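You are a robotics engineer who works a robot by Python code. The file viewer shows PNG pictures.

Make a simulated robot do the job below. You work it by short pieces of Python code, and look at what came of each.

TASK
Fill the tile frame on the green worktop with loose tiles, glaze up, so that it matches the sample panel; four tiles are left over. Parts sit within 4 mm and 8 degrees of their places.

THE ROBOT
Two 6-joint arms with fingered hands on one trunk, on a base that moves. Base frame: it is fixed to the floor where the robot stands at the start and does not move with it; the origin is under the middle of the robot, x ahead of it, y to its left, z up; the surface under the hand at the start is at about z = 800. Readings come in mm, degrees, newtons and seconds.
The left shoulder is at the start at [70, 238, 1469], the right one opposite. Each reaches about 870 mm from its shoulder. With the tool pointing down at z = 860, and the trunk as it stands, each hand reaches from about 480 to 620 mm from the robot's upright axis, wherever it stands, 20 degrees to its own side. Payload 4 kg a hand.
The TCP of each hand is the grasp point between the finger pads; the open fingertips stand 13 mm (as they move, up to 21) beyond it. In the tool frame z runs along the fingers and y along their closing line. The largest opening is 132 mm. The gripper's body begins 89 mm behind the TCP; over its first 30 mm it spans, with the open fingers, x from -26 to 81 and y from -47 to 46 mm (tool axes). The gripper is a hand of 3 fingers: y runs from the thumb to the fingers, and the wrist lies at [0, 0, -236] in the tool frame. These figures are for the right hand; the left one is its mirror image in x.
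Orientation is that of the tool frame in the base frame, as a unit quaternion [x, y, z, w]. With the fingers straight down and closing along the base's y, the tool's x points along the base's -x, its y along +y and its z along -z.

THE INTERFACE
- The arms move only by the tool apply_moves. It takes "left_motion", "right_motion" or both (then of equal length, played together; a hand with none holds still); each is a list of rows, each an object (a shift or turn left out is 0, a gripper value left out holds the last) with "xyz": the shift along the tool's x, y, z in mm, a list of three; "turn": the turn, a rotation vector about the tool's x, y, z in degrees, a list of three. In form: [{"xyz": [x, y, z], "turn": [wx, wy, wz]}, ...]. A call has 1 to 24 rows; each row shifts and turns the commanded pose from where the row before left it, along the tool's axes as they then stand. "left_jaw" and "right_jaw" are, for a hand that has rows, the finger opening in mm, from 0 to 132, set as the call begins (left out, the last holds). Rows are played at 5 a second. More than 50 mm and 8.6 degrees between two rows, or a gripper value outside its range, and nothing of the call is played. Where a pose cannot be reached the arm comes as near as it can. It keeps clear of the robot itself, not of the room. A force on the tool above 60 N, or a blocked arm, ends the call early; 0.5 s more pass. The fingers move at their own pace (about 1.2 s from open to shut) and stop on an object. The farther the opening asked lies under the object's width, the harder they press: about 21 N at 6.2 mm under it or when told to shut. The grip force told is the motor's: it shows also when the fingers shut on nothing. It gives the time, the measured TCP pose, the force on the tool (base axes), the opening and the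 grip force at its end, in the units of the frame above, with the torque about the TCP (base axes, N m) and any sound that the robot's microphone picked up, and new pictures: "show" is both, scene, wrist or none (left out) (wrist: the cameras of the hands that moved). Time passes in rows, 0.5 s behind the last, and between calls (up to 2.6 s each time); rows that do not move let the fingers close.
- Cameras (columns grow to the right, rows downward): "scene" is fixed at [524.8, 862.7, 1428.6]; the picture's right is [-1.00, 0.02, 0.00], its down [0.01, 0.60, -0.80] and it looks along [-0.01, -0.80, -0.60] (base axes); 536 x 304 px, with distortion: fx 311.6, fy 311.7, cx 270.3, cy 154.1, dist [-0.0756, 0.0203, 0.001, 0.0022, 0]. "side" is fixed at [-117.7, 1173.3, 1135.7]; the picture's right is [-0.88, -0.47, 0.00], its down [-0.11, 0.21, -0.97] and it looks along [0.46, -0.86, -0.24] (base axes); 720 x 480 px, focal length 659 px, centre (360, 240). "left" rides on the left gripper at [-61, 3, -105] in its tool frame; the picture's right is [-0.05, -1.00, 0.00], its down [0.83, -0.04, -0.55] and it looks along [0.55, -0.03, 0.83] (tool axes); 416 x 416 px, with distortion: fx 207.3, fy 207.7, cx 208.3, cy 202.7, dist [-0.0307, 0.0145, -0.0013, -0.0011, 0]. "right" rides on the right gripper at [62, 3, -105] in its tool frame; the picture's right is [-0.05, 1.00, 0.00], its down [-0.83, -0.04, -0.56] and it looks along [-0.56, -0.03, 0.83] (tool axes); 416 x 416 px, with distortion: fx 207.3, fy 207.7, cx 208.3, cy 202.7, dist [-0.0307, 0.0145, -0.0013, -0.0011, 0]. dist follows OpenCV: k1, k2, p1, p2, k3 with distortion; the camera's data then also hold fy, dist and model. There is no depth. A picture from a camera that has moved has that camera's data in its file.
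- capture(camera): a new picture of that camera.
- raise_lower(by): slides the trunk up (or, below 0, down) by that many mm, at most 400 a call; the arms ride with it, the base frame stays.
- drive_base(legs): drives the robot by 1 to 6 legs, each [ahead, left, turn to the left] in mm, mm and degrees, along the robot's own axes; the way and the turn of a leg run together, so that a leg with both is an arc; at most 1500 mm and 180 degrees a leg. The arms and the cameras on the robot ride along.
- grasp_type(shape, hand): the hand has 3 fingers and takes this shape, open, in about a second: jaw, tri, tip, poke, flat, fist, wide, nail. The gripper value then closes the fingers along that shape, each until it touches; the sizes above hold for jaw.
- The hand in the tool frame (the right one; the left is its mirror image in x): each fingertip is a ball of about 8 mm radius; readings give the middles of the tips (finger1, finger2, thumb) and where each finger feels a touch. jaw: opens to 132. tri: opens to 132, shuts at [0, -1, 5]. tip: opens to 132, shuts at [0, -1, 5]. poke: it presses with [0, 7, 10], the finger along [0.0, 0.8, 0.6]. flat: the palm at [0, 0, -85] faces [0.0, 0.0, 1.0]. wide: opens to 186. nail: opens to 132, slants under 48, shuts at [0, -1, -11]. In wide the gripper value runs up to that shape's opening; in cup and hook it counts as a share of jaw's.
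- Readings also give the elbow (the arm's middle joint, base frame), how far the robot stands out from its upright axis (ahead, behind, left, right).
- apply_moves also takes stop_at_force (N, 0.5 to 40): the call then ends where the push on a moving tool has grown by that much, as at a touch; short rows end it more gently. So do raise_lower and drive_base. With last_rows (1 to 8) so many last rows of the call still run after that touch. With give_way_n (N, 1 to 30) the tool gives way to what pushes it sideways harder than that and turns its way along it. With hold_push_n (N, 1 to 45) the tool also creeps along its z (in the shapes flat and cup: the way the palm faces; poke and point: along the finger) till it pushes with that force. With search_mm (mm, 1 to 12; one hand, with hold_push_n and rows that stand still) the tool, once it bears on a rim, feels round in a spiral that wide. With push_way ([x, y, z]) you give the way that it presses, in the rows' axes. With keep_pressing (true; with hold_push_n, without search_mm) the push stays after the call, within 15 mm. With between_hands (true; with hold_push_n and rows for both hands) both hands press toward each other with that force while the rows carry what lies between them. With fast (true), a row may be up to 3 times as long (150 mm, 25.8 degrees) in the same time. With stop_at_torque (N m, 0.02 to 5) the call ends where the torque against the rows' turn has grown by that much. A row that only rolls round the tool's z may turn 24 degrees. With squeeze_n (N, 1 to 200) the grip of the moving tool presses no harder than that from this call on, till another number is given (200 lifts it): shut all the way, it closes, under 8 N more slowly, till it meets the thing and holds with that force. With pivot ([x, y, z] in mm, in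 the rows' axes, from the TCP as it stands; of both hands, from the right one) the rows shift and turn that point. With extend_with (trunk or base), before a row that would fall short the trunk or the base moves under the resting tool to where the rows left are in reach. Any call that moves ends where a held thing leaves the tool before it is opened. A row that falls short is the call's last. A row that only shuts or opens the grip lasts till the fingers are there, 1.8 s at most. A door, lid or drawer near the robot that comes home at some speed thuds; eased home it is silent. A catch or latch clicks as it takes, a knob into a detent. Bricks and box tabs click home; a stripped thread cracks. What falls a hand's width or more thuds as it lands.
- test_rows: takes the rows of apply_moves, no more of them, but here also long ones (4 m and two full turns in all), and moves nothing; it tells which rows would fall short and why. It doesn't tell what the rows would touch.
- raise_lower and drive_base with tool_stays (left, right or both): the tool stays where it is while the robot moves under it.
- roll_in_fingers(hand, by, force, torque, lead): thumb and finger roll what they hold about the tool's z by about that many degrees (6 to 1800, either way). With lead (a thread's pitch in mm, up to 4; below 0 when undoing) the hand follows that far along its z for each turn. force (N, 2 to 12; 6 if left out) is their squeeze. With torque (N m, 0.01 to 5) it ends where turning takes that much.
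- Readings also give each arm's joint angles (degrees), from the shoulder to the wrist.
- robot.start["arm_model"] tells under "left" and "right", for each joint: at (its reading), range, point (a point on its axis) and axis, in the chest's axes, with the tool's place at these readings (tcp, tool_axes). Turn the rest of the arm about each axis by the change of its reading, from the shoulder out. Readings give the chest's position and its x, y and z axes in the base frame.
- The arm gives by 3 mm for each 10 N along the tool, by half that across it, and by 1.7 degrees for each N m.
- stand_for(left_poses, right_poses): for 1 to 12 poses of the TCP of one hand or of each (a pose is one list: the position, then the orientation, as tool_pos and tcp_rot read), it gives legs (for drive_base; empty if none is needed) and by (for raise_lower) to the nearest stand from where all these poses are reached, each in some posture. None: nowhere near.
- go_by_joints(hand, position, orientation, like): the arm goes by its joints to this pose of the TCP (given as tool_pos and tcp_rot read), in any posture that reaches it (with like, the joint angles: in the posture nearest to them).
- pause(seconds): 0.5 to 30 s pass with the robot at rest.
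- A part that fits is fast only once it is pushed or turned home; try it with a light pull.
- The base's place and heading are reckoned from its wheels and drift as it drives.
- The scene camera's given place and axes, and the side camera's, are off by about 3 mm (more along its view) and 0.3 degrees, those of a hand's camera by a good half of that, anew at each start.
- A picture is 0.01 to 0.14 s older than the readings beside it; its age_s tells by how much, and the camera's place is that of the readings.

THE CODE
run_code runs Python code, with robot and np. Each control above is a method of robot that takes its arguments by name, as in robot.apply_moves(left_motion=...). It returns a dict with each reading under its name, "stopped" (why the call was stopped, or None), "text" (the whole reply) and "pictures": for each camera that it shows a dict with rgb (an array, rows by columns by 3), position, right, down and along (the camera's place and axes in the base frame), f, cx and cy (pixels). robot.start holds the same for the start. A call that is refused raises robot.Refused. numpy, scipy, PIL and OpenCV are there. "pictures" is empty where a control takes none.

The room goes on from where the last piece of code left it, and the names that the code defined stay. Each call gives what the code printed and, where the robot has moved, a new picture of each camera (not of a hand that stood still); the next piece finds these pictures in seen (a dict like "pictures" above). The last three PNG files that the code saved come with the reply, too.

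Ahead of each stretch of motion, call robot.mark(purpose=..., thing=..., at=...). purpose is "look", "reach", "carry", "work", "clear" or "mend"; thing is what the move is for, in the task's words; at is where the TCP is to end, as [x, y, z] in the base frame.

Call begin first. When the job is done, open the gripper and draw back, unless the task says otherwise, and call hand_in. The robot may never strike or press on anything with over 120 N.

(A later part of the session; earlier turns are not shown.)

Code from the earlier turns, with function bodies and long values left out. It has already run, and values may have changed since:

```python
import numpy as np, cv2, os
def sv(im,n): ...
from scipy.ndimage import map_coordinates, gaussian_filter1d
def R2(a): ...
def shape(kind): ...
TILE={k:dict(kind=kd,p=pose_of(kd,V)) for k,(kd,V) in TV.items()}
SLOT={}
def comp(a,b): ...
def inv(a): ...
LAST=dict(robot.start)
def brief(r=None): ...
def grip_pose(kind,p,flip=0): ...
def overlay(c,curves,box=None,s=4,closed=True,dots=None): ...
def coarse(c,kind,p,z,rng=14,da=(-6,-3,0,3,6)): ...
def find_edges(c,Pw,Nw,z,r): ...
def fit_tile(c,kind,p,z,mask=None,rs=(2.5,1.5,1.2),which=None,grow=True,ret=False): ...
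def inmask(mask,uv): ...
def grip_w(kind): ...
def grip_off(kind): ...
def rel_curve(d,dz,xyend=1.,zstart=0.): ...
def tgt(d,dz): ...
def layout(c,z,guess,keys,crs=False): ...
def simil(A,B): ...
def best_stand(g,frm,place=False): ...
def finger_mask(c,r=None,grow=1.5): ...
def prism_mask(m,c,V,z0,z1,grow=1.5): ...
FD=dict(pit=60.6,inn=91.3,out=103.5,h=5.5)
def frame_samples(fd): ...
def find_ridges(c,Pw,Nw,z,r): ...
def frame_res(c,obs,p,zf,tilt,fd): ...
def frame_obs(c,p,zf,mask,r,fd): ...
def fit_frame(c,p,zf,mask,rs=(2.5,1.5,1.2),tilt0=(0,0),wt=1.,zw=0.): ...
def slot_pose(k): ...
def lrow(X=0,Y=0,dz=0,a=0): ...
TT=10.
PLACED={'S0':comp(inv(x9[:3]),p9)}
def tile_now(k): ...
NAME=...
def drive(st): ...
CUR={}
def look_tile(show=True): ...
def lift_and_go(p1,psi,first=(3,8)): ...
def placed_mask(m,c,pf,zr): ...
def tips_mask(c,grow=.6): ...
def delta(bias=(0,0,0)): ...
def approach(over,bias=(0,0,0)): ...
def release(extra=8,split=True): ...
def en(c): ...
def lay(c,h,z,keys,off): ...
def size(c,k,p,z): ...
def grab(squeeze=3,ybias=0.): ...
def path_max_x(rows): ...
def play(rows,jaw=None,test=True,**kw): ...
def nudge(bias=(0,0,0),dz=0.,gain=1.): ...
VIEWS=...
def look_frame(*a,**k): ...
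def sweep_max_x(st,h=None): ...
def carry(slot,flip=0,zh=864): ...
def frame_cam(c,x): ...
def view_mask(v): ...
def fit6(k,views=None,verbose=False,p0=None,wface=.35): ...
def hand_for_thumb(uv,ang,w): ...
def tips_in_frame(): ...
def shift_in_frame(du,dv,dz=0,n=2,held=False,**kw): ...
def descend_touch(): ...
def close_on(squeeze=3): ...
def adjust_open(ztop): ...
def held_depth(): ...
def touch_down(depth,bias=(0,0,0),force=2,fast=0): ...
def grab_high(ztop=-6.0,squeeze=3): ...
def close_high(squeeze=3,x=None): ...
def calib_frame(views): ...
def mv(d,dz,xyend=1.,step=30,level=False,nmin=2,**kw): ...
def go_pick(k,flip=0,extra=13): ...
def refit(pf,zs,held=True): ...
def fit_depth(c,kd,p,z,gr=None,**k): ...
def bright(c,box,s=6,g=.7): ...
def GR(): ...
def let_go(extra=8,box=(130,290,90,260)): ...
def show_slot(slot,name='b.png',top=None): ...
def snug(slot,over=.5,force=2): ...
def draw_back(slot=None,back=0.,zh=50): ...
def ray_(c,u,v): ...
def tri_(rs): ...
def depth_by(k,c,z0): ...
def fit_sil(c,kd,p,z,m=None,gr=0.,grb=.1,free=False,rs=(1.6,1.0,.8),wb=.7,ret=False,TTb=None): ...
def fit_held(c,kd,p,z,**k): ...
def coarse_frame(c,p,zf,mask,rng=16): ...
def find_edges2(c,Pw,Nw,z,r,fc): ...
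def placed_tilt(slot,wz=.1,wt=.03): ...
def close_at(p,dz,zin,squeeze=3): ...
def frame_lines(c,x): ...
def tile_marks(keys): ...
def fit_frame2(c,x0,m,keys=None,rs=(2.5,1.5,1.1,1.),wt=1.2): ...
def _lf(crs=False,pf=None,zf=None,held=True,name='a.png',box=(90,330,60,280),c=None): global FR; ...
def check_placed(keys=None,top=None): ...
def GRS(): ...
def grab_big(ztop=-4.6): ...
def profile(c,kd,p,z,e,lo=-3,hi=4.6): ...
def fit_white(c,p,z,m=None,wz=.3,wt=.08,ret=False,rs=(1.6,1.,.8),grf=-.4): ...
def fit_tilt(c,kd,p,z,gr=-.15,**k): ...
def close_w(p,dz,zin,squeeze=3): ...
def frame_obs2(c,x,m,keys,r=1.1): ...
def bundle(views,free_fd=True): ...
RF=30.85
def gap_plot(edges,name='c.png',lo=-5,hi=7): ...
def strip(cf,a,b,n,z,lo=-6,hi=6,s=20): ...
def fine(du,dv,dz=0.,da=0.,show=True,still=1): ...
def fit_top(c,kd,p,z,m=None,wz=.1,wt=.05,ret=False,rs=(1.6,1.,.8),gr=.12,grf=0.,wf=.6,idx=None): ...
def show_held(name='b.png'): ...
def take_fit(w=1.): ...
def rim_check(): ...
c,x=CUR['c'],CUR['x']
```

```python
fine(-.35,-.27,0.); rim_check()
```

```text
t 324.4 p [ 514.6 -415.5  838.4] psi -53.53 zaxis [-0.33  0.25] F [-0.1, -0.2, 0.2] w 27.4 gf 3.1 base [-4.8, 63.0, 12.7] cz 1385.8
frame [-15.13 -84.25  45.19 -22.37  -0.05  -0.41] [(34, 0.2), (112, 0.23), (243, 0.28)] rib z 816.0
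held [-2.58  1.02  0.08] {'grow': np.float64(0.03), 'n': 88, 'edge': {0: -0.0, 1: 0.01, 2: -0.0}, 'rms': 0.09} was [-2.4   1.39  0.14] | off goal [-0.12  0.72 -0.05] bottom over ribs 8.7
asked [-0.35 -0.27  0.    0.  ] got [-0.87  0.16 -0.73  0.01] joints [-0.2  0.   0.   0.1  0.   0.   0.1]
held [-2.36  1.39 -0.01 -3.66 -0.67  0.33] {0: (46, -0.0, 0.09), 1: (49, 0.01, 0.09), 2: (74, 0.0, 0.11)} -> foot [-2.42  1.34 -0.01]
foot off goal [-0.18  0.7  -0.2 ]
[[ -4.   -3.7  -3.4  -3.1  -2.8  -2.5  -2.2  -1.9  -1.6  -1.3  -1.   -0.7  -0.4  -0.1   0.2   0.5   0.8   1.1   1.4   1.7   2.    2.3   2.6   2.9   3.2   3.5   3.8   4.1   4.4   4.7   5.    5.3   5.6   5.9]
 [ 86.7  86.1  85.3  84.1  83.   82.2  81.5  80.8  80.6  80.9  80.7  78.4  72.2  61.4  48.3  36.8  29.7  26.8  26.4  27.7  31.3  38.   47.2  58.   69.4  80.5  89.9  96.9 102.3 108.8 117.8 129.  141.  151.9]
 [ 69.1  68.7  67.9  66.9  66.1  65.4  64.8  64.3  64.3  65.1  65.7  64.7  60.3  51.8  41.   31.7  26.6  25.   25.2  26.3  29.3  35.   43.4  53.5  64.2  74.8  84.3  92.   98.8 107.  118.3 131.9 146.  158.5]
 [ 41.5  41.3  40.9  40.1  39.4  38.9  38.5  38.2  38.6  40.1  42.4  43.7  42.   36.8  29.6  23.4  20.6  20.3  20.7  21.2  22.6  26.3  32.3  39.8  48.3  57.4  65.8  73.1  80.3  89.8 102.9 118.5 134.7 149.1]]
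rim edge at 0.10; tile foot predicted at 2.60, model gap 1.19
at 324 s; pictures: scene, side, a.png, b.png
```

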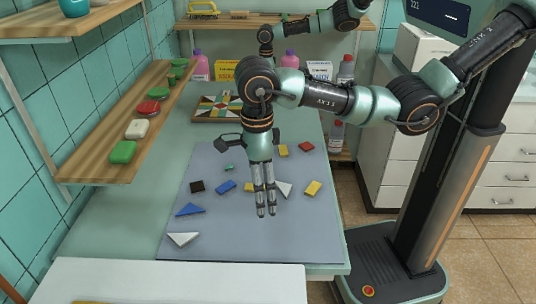

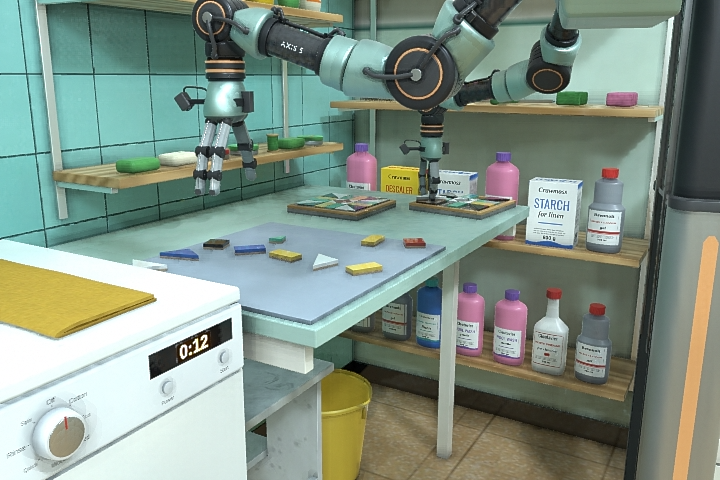

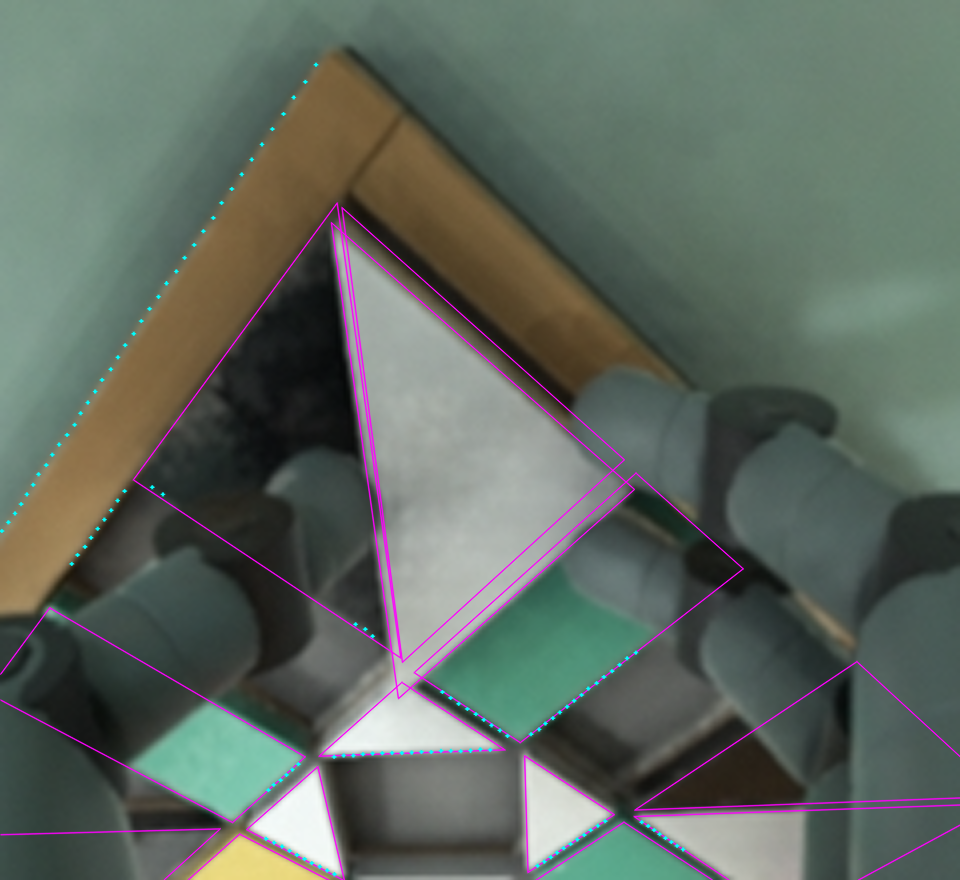

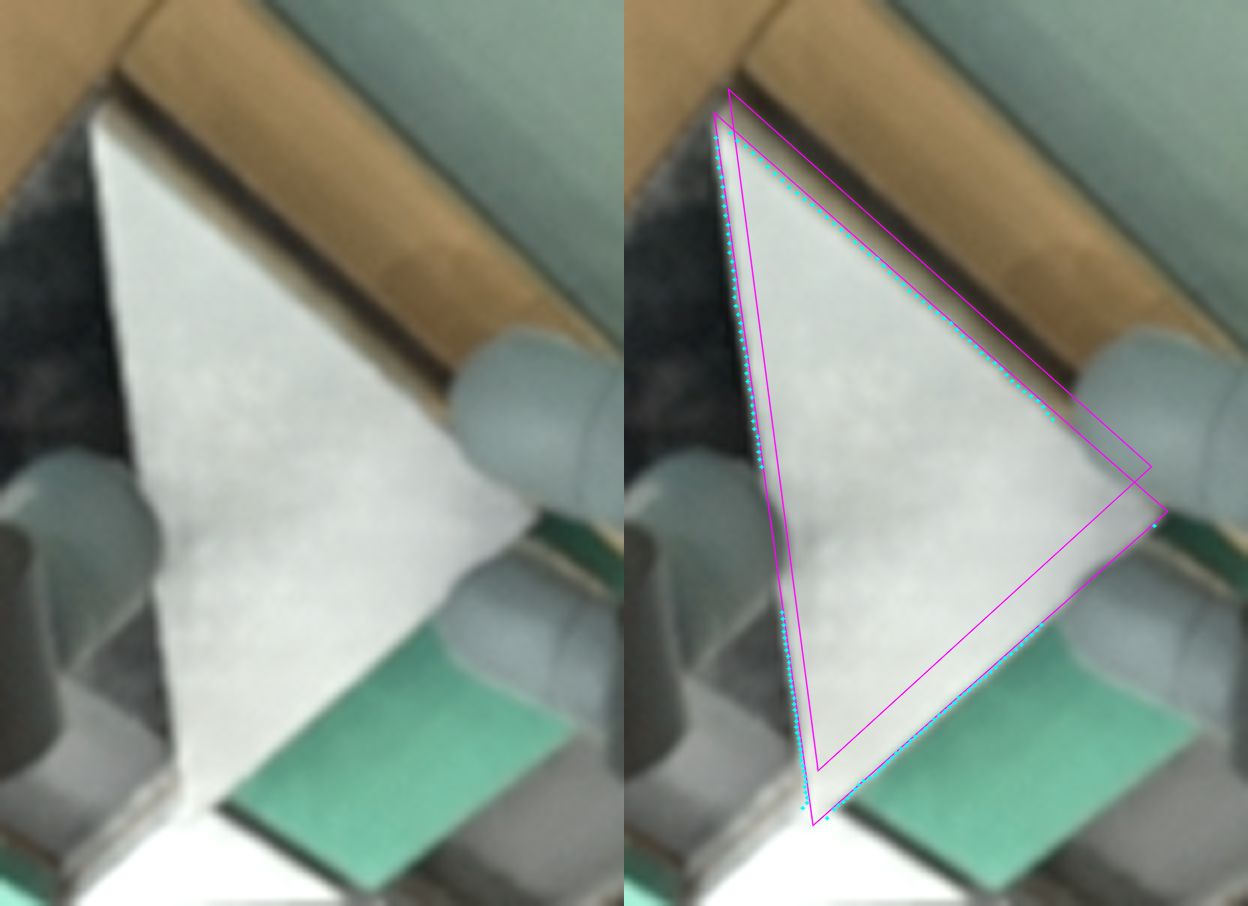

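```python
fine(.1,-.4,0.); rim_check()
```

```text
t 324.9 p [ 514.5 -416.2  839. ] psi -53.53 zaxis [-0.33  0.25] F [0.3, 0.9, -0.5] w 27.4 gf 2.8 base [-4.8, 63.0, 12.7] cz 1385.8
frame [-15.14 -83.54  45.25 -22.71  -0.07  -0.4 ] [(37, 0.2), (116, 0.24), (238, 0.23)] rib z 816.3
held [-2.58  1.    0.11] {'grow': np.float64(0.03), 'n': 89, 'edge': {0: 0.01, 1: 0.0, 2: -0.0}, 'rms': 0.09} was [-2.4   1.39  0.14] | off goal [-0.56  0.15 -0.11] bottom over ribs 9.0
asked [ 0.1 -0.4  0.   0. ] got [-0.44 -0.57  0.34 -0.06] joints [-0.2  0.1  0.   0.1  0.2  0.1  0. ]
held [-2.37  1.36  0.01 -3.71 -0.73  0.19] {0: (47, -0.0, 0.08), 1: (49, 0.01, 0.1), 2: (73, -0.0, 0.1)} -> foot [-2.45  1.29  0.01]
foot off goal [-0.67  0.11 -0.24]
[[ -4.   -3.7  -3.4  -3.1  -2.8  -2.5  -2.2  -1.9  -1.6  -1.3  -1.   -0.7  -0.4  -0.1   0.2   0.5   0.8   1.1   1.4   1.7   2.    2.3   2.6   2.9   3.2   3.5   3.8   4.1   4.4   4.7   5.    5.3   5.6   5.9]
 [ 94.2  92.6  91.3  90.4  89.6  88.5  87.5  86.8  86.8  87.1  86.3  82.4  74.1  62.2  50.   41.1  36.3  34.1  33.   32.1  31.7  32.9  36.9  44.1  54.3  66.3  79.   90.7 100.2 107.1 112.9 119.6 128.6 140.2]
 [ 75.3  73.9  72.8  72.1  71.4  70.4  69.4  69.1  69.6  70.8  71.3  69.1  62.9  53.6  44.1  37.4  34.3  33.2  32.7  31.9  31.2  31.9  35.1  41.2  50.   61.1  73.2  84.6  94.2 102.  109.4 118.1 129.6 143.6]
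 [ 45.3  44.4  43.6  43.2  42.7  41.9  41.3  41.4  42.6  45.   47.6  48.4  45.7  40.1  34.2  30.6  29.7  29.9  30.   29.   27.3  26.5  27.8  31.4  37.8  46.4  56.2  65.9  74.5  82.1  90.  100.  113.4 129.6]]
rim edge at -0.10; tile foot predicted at 3.17, model gap 1.69
at 325 s; pictures: scene, side, a.png, b.png
```

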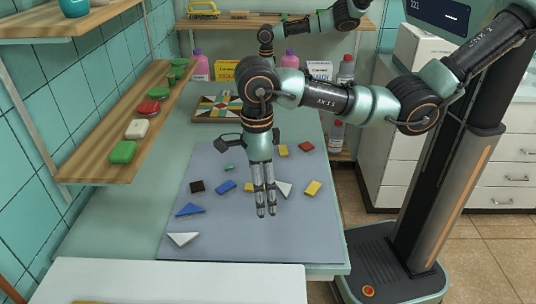

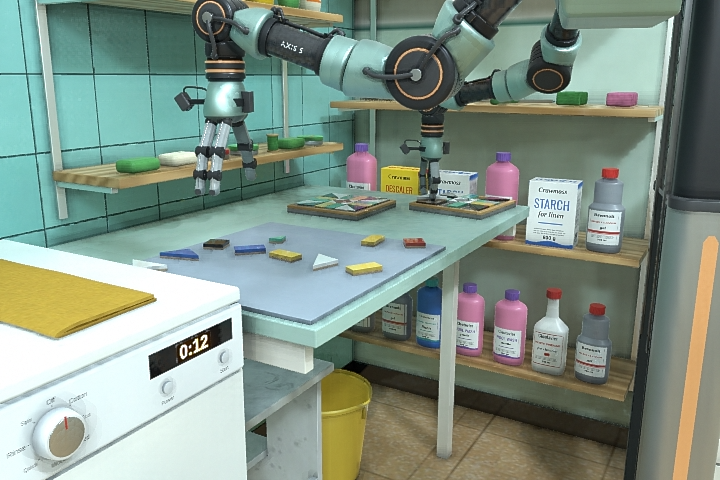

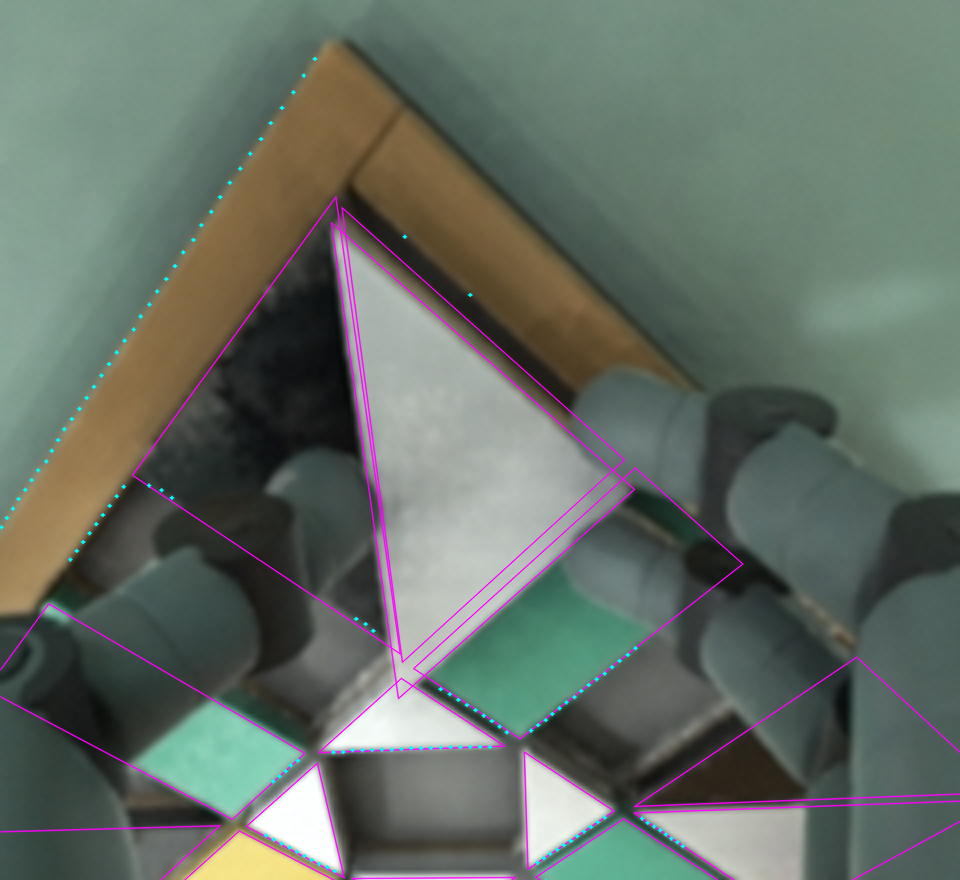

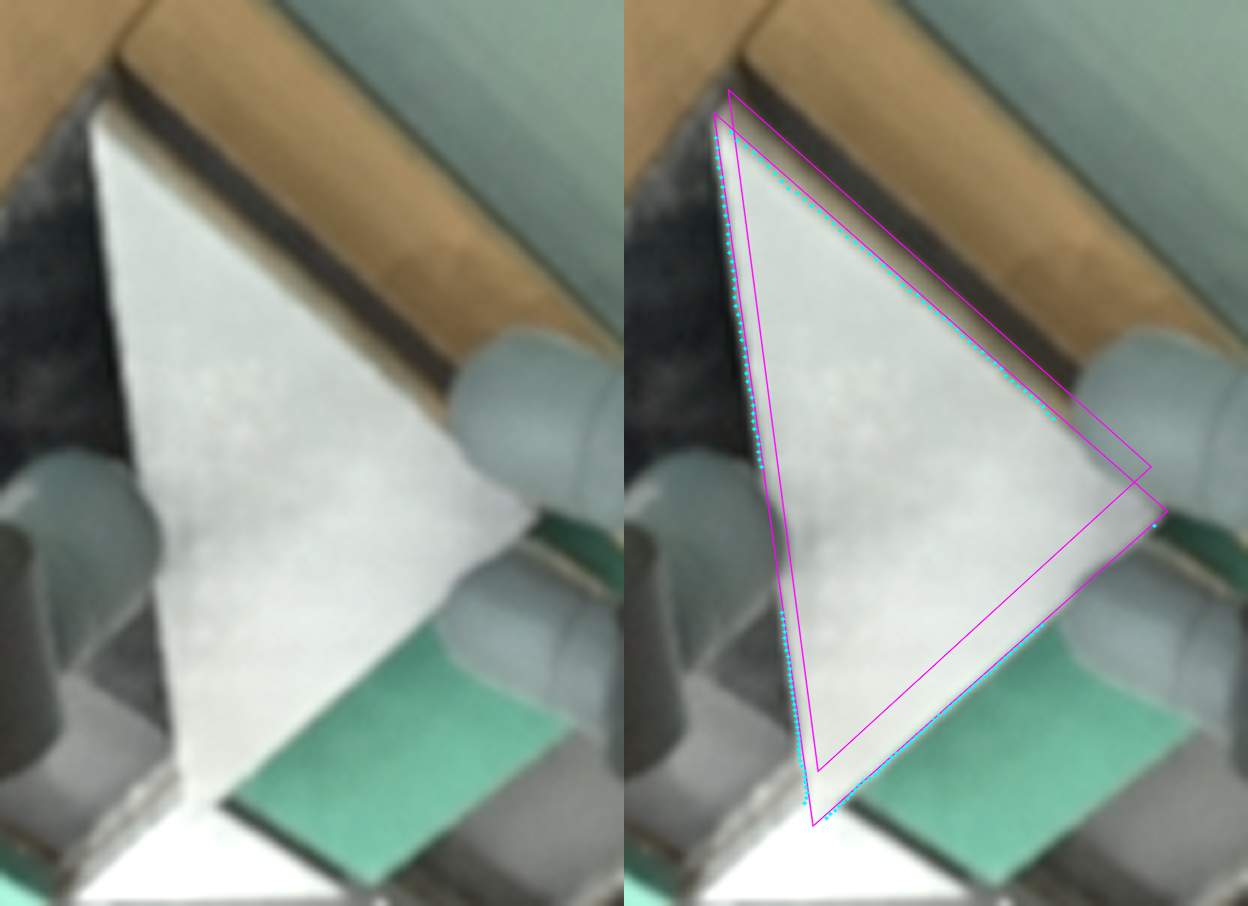

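```python
def let_go(extra=8,box=(130,290,90,260),uv=(0,0)):
    kd,slot=CUR['kd'],CUR['slot']; x=CUR['x']; before=comp(inv(x[:3]),CUR['inh']); PLACED[slot]=before; CUR['w0']=LAST['right_gripper_width']; w=CUR['w0']+extra
    robot.mark(purpose='carry',thing=NAME[CUR['k'][0]],at=tgt((0,0),0)); v=R2(x[2])@np.array(uv,float)
    r=play([lrow(v[0],v[1])],jaw=w,test=False); brief(); print(r.get('right_touch'),[l for l in r['text'].split('\n') if 'sound' in l or 'heard' in l])
    look_frame(pf=x[:3],zf=x[3],held=False,name='a.png',box=box); print('hand moved',(inv(CUR['x'][:3])-inv(x[:3])).round(2),'before',before.round(2)); PLACED.update(check_placed([slot]))
    show_slot(slot)
take_fit(.5); let_go(8,uv=(.25,-.1))
```

```text
t 325.9 p [ 514.9 -417.5  838.8] psi -53.53 zaxis [-0.33  0.25] F [-0.6, -0.3, -0.2] w 33.2 gf 0.1 base [-4.8, 63.0, 12.7] cz 1385.8
None []
frame [-15.87 -83.23  45.17 -23.18  -0.05  -0.41] [(35, 0.19), (121, 0.19), (263, 0.2)] rib z 815.6
hand moved [ 0.22 -0.63  0.08] before [ 69.24  50.73 -45.17]
W0 [ 69.87  49.85 -45.96] off [ 0.02 -0.75 -0.96] {'grow': np.float64(0.06), 'n': 112, 'edge': {0: -0.0, 1: 0.0, 2: 0.0}, 'rms': 0.1}
at 326 s; pictures: scene, right, side, a.png, b.png
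```

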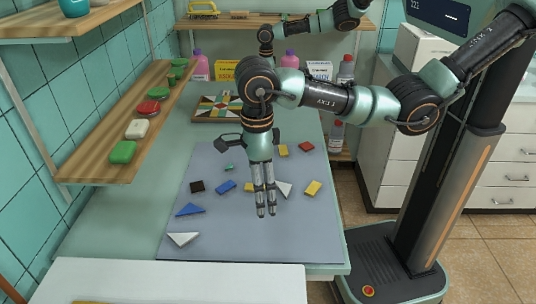

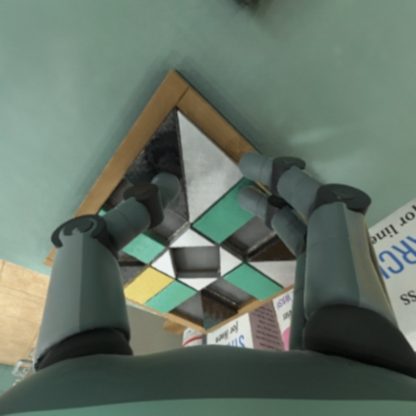

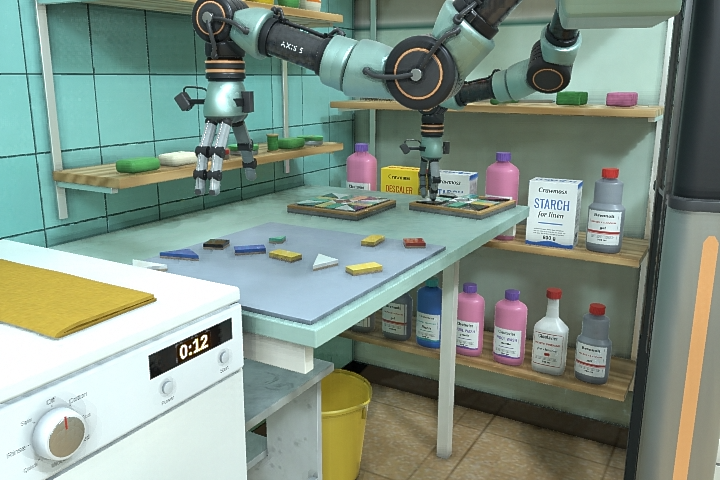

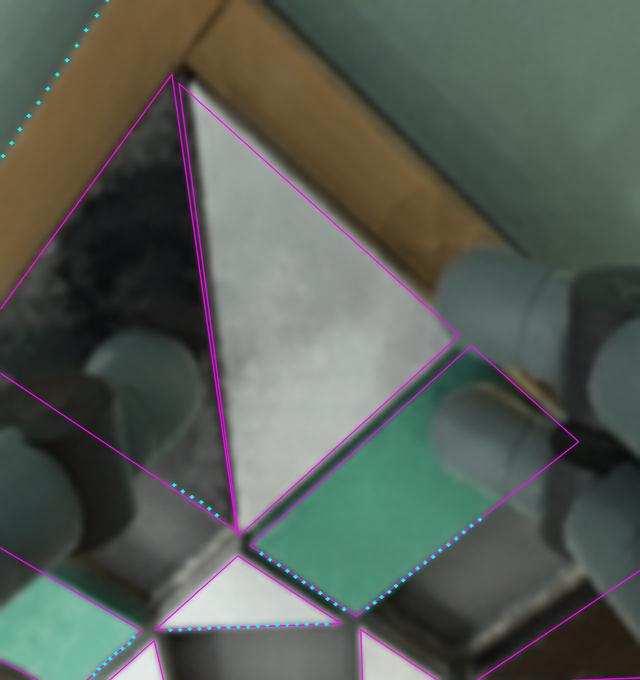

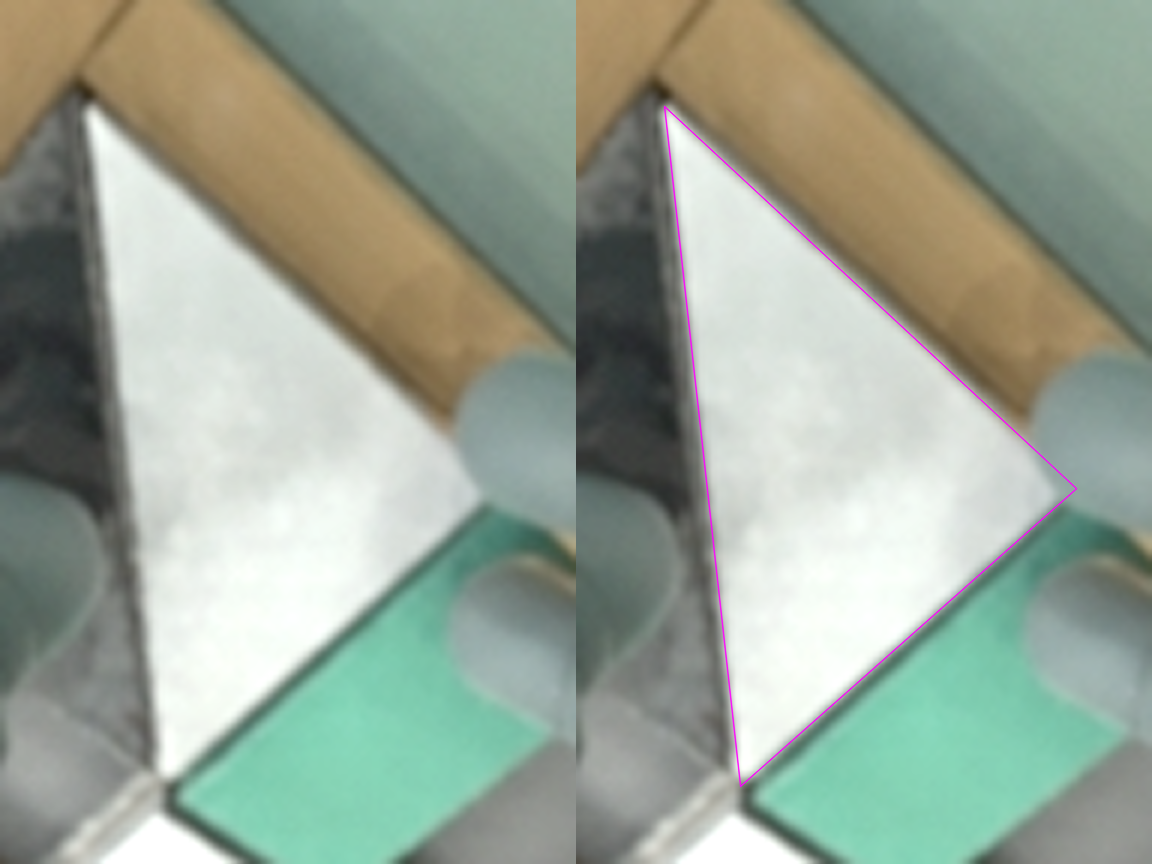

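```python
import inspect
draw_back()
```

```text
t 327.9 p [ 504.7 -425.2  864.9] psi -53.53 zaxis [-0.33  0.25] F [0.5, -0.1, 1.0] w 34.4 gf 0.0 base [-4.8, 63.0, 12.7] cz 1385.8
frame [-15.97 -70.72  45.09 -49.95   0.08  -0.61] [(26, 0.15), (140, 0.12), (284, 0.2)] rib z 814.9
W0 [ 69.76  50.05 -45.8 ] off [-0.1  -0.55 -0.8 ] {'grow': np.float64(0.07), 'n': 120, 'edge': {0: 0.0, 1: -0.0, 2: -0.0}, 'rms': 0.1}
W0 pose [ 69.69  50.25 -45.54] dz -1.0 tilt [ 0.2 -4.7] grow -0.01 corners [(32, 32, 0.4), (88, 31, 0.6), (89, 88, -4.0)] views 2
at 328 s; pictures: scene, right, side, a.png, b.png
```

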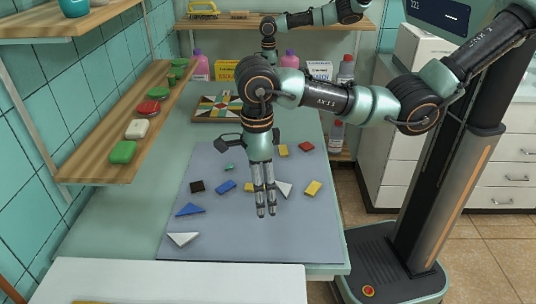

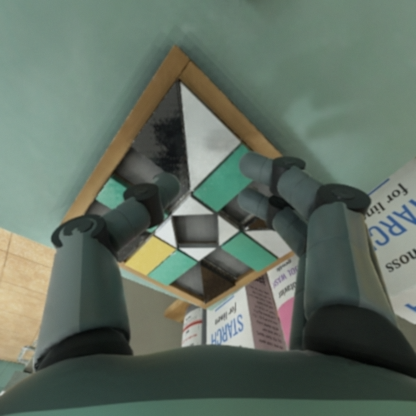

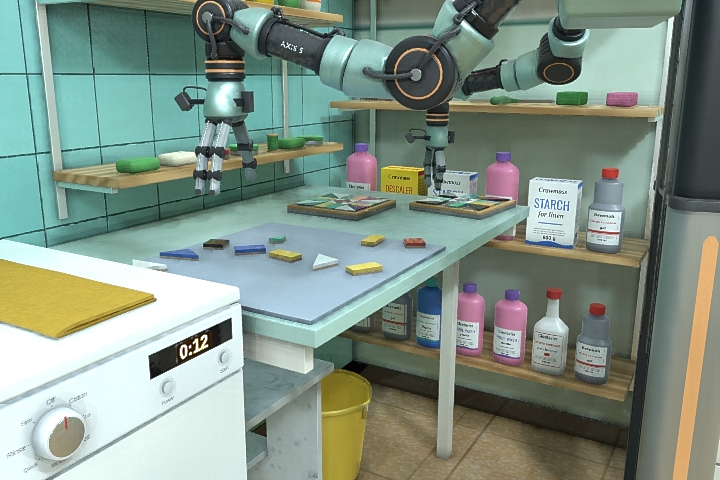

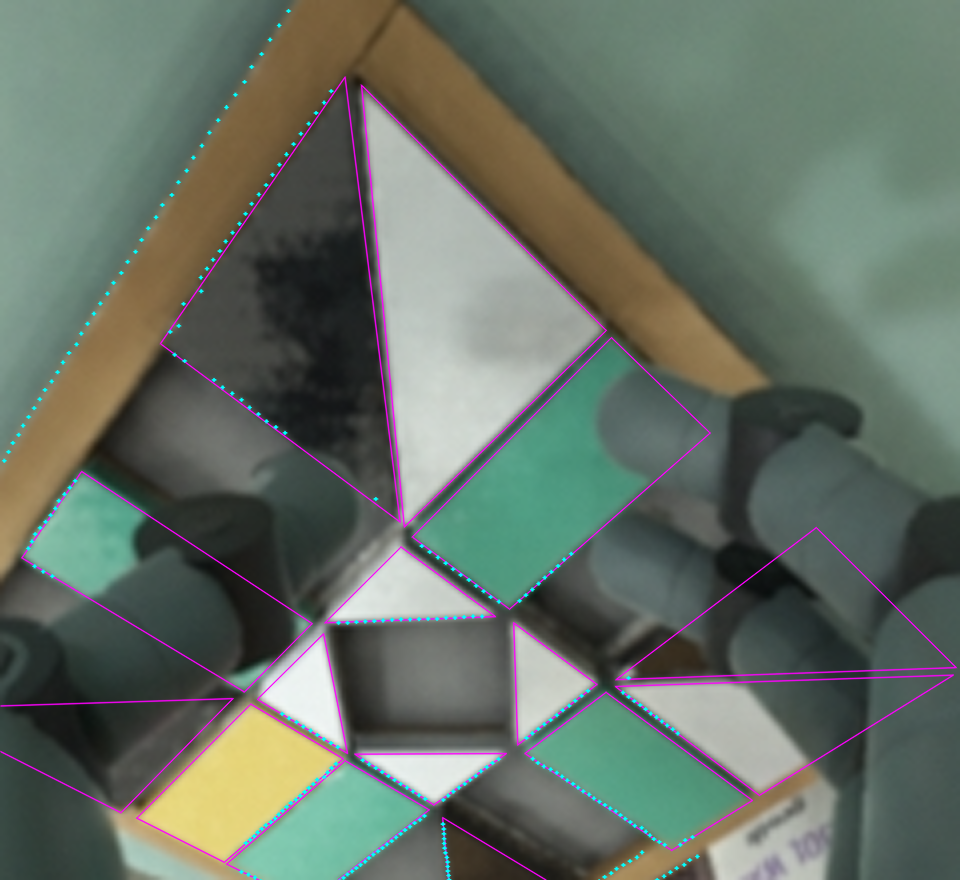

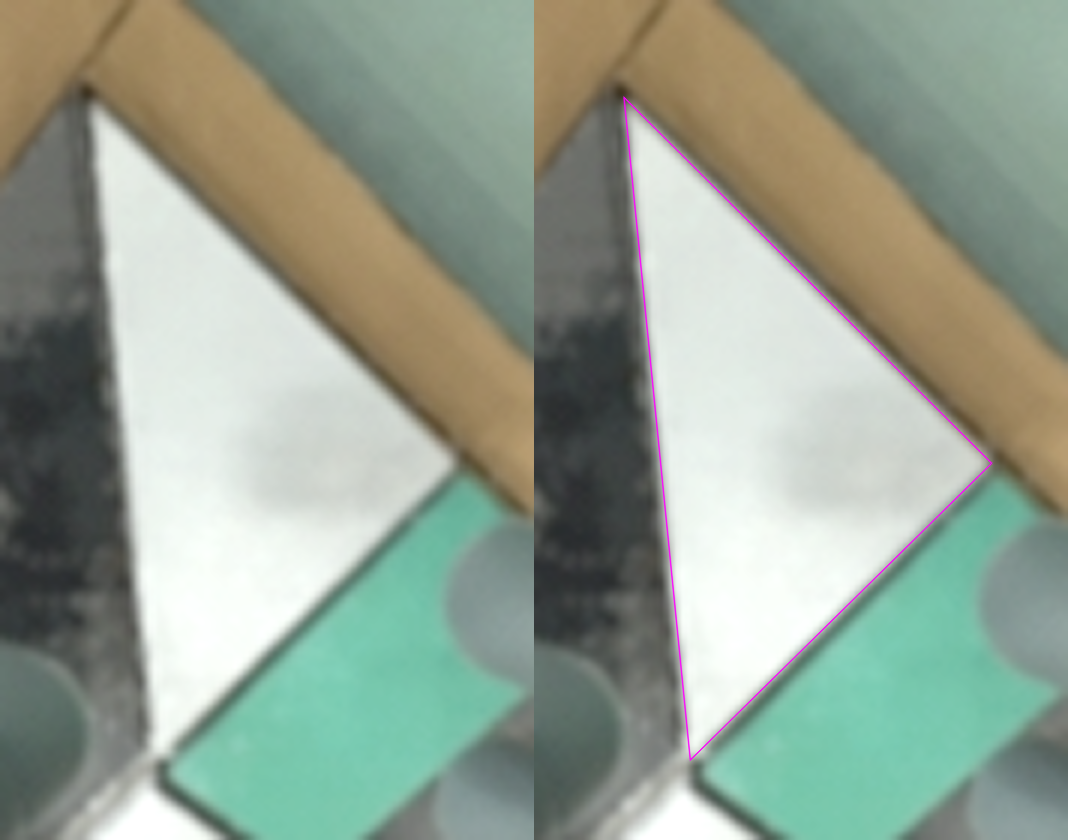

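```python
print({k:np.round(v,2) for k,v in PLACED.items()}); print(SLOT); print(FD,RF)
fit6('W0',verbose=True)
print([(i,v[1].round(1)) for i,v in enumerate(VIEWS)][-6:])
```

```text
{'S0': array([18.8 , 20.13, 44.99]), 'S1': array([-20.05,  18.49, 135.06]), 'S3': array([ 20.25, -20.17, -44.99]), 'S2': array([ -19.66,  -19.5 , -137.13]), 'G2': array([-59.81, -14.85, -89.59]), 'G0': array([ 59.73,  15.18, -89.81]), 'G1': array([-15.34,  59.49,   0.13]), 'G3': array([ 15.12, -60.96,  -0.  ]), 'K0': array([ 51.  ,  70.67, 135.23]), 'K3': array([ 70.72, -50.26,  44.83]), 'K2': array([-50.49, -70.47, -45.69]), 'K1': array([ -70.41,   50.64, -134.85]), 'W3': array([  50.3 ,  -70.45, -135.3 ]), 'Y2': array([-59.75,  13.8 , -89.75]), 'W0': array([ 69.76,  50.05, -45.8 ])}
{'S0': ('small', array([19.9, 19.9, 45. ])), 'G0': ('rect', array([60.7, 14.8, 90. ])), 'Y0': ('rect', array([ 60.225   , -14.035072,  90.      ])), 'K0': ('big', array([ 50.83,  70.57, 135.  ])), 'W0': ('big', array([ 69.85120866,  50.59879134, -45.        ])), 'S1': ('small', array([-19.9,  19.9, 135. ])), 'G1': ('rect', array([ -14.8,   60.7, -180. ])), 'Y1': ('rect', array([  13.954446,   60.225   , -180.      ])), 'K1': ('big', array([ -70.67,   50.63, -135.  ])), 'W1': ('big', array([-50.62890383,  69.82109617,  45.        ])), 'S2': ('small', array([ -19.9,  -19.9, -135. ])), 'G2': ('rect', array([-60.7, -14.8, -90. ])), 'Y2': ('rect', array([-60.225     ,  14.20237327, -90.        ])), 'K2': ('big', array([-50.63, -70.67, -45.  ])), 'W2': ('big', array([-69.76105851, -50.68894149, 135.        ])), 'S3': ('small', array([ 19.9, -19.9, -45. ])), 'G3': ('rect', array([ 14.8, -60.7,   0. ])), 'Y3': ('rect', array([-14.06478682, -60.225     ,   0.        ])), 'K3': ('big', array([ 70.77, -50.63,  45.  ])),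 'W3': ('big', array([  50.83,  -69.62, -135.  ])), 'R': ('sq', array([ 0.,  0., 45.]))}
{'pit': 60.15, 'inn': 89.62, 'out': 101.7, 'h': 3.35} 30.85
W0 pose [ 69.69  50.25 -45.54] dz -1.0 tilt [ 0.2 -4.7] grow -0.01 corners [(32, 32, 0.4), (88, 31, 0.6), (89, 88, -4.0)] views 2
   0 [116.  88. 129.] {0: 0.01, 1: -0.0, 2: -0.1}
   1 [108.  79. 156.] {0: -0.0, 1: 0.0, 2: 0.1}
[(78, array([-16. , -83.1,  45.3, -22.9,  -0.1,  -0.4])), (79, array([-15.8, -84.8,  45.2, -23.1,  -0.1,  -0.4])), (80, array([-15.1, -84.2,  45.2, -22.4,  -0.1,  -0.4])), (81, array([-15.1, -83.5,  45.2, -22.7,  -0.1,  -0.4])), (82, array([-15.9, -83.2,  45.2, -23.2,  -0. ,  -0.4])), (83, array([-16. , -70.7,  45.1, -50. ,   0.1,  -0.6]))]
at 328 s; pictures: none, as the robot has not moved
```

```python
print(TILE['r'])
go_pick('r',0)
```

```text
{'kind': 'sq', 'p': array([387.49752054,  -6.45821276, -56.13331551])}
stand [-4.3 80.  22. ] grip [376.8  -7.5 -56.1]
t 333.0 p [367.4 -15.6 862. ] psi -56.28 zaxis [ 0.29 -0.15] F [-0.3, 0.2, -1.2] w 52.8 gf 0.2 base [-7.1, 81.5, 21.4] cz 1384.5
hover miss [ 0.5 -1.4 -1. ]
tile [-2.83 15.02 -1.9 ] expected [-1.5 12.3  0.2] {'grow': np.float64(-0.2), 'n': 96, 'edge': {0: -0.09, 1: 0.06, 2: -0.1, 3: 0.0}, 'rms': 0.11}
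at 333 s; pictures: scene, right, left, side, a.png
```

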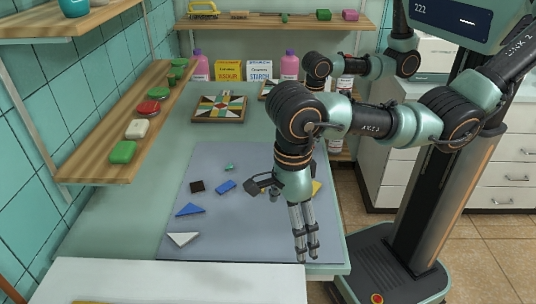

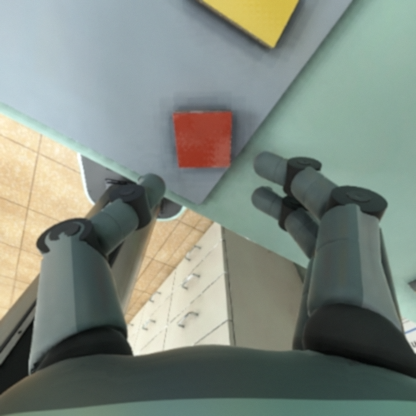

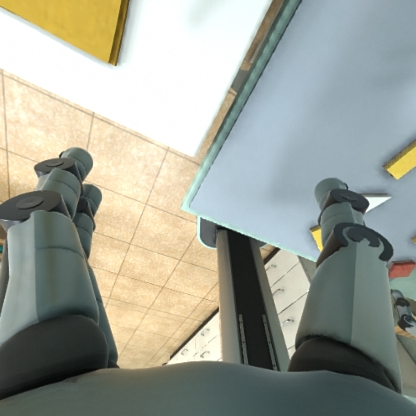

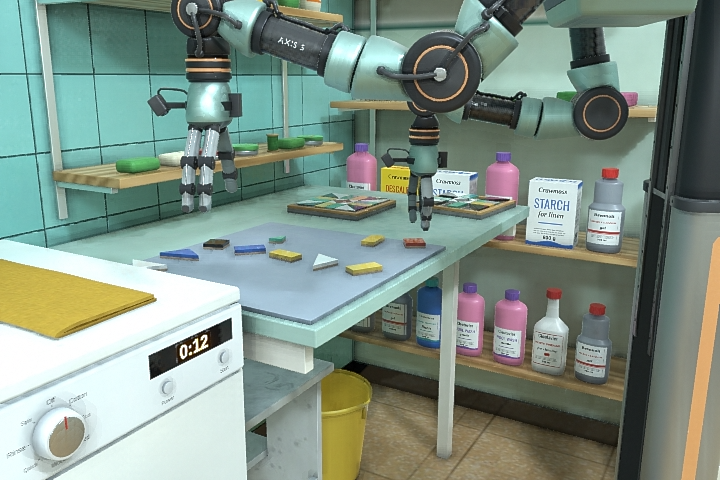

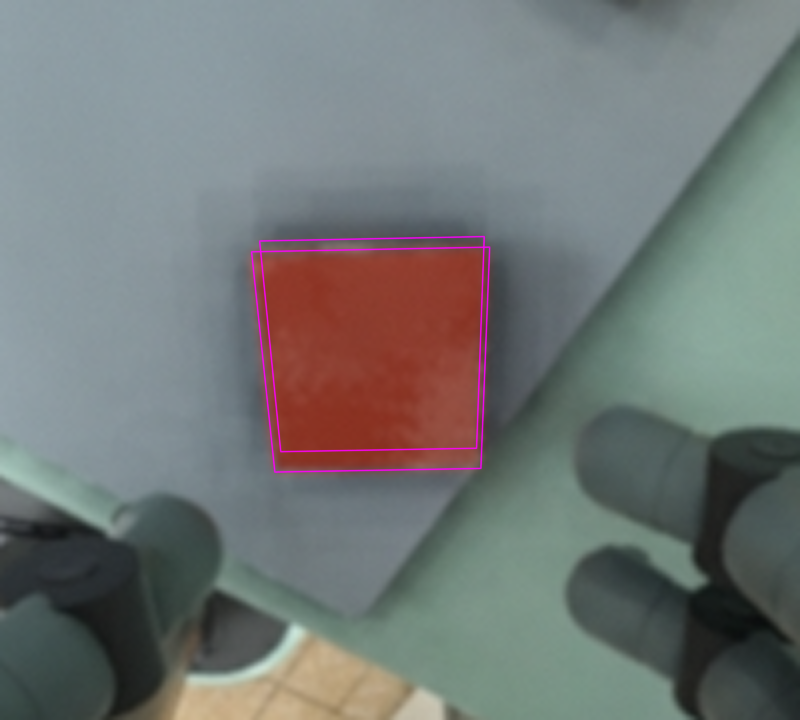

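```python
print(LAST['right_fingertips'], grip_w('sq'), grip_w('rect'), grip_w('big'), grip_w('small'), shape('sq'), shape('rect'))
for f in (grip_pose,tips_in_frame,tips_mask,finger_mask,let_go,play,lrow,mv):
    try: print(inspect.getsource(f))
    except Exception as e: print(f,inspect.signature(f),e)
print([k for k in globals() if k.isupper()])
```

```text
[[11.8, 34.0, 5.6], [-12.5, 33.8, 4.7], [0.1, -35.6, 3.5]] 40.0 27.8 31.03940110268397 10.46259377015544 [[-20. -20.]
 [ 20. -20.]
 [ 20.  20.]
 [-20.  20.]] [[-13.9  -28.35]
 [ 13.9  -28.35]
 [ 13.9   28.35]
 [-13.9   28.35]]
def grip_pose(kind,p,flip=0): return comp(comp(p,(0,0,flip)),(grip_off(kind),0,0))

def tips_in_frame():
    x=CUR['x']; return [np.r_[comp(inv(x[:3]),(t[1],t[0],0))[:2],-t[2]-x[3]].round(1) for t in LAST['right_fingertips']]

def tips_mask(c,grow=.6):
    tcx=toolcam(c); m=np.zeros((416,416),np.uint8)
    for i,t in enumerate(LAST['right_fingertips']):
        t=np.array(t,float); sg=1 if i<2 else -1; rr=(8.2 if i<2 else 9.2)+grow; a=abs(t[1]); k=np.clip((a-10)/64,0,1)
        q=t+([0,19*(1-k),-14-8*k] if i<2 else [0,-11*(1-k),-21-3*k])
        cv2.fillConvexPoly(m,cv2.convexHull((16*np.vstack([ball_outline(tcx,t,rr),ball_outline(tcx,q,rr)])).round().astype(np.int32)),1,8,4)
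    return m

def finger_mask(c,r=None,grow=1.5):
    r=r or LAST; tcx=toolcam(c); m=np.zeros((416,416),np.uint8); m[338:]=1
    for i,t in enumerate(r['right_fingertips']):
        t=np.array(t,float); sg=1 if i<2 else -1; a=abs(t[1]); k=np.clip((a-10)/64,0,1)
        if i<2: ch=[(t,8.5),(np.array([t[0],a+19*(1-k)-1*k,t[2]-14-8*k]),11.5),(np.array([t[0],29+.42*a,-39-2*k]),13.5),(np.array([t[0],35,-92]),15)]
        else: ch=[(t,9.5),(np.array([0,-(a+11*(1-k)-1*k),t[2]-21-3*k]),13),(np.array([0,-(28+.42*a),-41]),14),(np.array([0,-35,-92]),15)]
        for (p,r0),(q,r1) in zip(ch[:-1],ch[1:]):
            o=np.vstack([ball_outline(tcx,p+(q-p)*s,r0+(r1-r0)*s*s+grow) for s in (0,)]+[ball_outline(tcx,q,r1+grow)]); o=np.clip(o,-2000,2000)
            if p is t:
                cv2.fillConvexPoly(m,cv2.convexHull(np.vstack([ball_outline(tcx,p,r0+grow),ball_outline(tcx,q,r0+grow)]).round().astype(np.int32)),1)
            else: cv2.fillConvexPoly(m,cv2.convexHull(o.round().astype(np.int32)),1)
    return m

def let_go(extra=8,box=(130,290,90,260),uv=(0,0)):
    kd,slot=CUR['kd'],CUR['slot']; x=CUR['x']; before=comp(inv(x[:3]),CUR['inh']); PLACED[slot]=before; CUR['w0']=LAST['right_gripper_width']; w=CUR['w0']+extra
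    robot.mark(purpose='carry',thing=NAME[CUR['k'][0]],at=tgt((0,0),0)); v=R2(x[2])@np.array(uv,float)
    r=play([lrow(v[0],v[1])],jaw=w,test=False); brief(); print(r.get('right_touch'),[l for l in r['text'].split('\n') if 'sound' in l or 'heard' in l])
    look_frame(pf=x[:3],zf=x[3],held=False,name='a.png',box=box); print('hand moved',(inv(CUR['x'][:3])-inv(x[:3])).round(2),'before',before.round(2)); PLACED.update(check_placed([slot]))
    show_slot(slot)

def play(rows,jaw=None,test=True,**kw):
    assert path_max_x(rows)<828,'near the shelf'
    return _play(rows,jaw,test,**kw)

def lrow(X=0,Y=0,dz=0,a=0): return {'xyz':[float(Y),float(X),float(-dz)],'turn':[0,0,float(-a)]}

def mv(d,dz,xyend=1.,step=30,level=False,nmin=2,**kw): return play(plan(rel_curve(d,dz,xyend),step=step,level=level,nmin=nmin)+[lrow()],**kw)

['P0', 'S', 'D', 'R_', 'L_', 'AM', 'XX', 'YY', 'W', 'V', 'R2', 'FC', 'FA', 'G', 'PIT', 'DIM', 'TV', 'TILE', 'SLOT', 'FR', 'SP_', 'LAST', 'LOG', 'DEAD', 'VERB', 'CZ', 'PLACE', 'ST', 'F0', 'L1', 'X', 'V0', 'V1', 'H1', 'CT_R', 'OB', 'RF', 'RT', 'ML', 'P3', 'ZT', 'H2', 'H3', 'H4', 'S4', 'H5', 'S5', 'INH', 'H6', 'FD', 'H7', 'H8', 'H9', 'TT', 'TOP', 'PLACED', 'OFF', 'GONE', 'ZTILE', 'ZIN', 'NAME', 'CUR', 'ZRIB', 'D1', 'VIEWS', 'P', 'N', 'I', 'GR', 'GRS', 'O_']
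at 333 s; pictures: none, as the robot has not moved
```

```python
grab_high(-4.3); print(LAST.get('right_touch'),LAST['right_fingertips'])
```

```text
hover depth -44.9 -42.7
t 334.5 p [379.5  -4.6 822.8] psi -57.84 zaxis [ 0.1  -0.33] F [-1.5, -1.0, 4.6] w 52.8 gf 0.1 base [-7.1, 81.5, 21.4] cz 1385.8
open [ 0.5  -1.03 -0.45 -3.98] {0: (35, -0.01), 1: (37, -0.09), 2: (37, 0.02), 3: (37, -0.0)}
[[10.5, 33.7, 13.3], None, [1.0, -39.9, 13.2]] [[11.9, 34.1, 5.6], [-12.5, 33.8, 4.7], [0.1, -35.6, 3.5]]
at 335 s; pictures: scene, right, side, c.png
```

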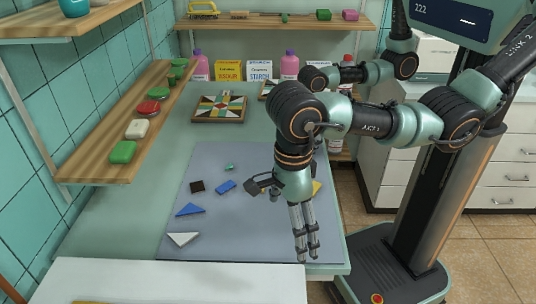

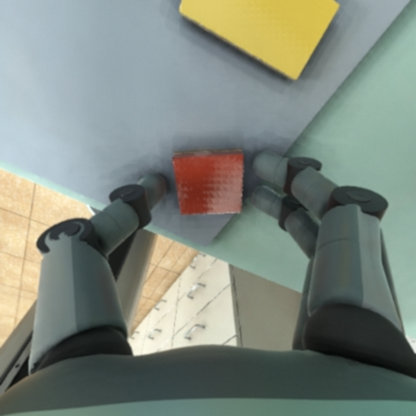

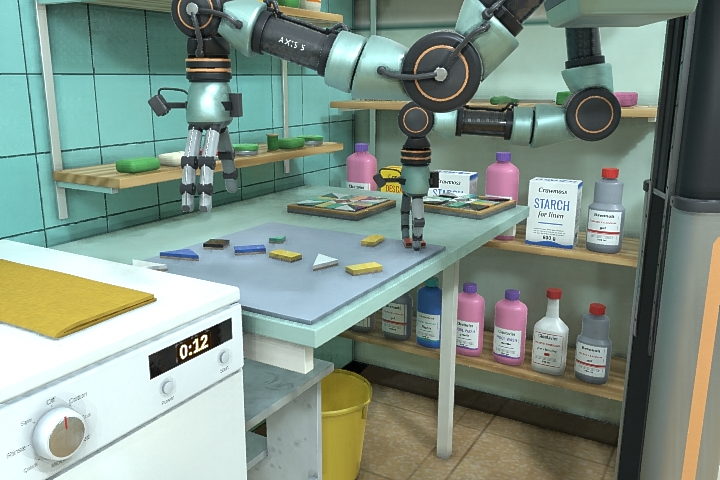

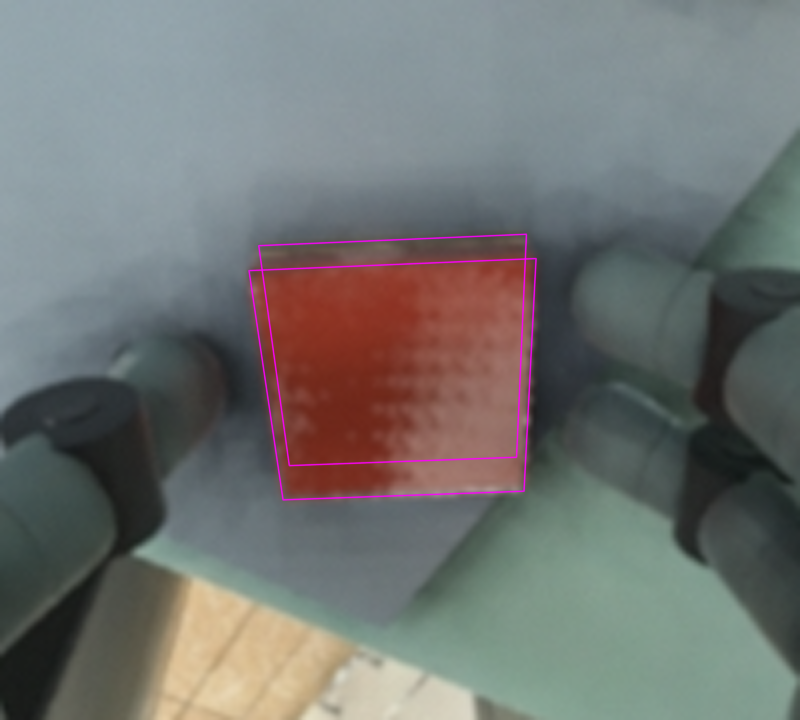

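```python
CUR['ztop']=-4.8; close_high(); print(CUR['inh'],CUR['zin'])
```

```text
t 335.8 p [379.3  -4.9 822.9] psi -58.31 zaxis [ 0.03 -0.11] F [-0.5, 1.1, 1.5] w 37.7 gf 2.6 base [-7.1, 81.6, 21.4] cz 1384.6
[[12.5, 26.4, 4.8], [-12.4, 26.2, 5.1], [-0.6, -29.0, 3.9]] [[10.6, 21.3, 8.8], [-11.3, 20.6, 6.7], [-0.3, -23.3, 6.0]] [-0.22, 0.58, 2.98]
shut [-1.13 -0.69 -0.29 -3.83] {0: (30, -0.04), 1: (14, 0.02), 2: (37, -0.0), 3: (20, -0.0)}
[-1.12502462 -0.69256439 -0.28570975] -3.8346064926549723
at 336 s; pictures: scene, right, side, b.png
```

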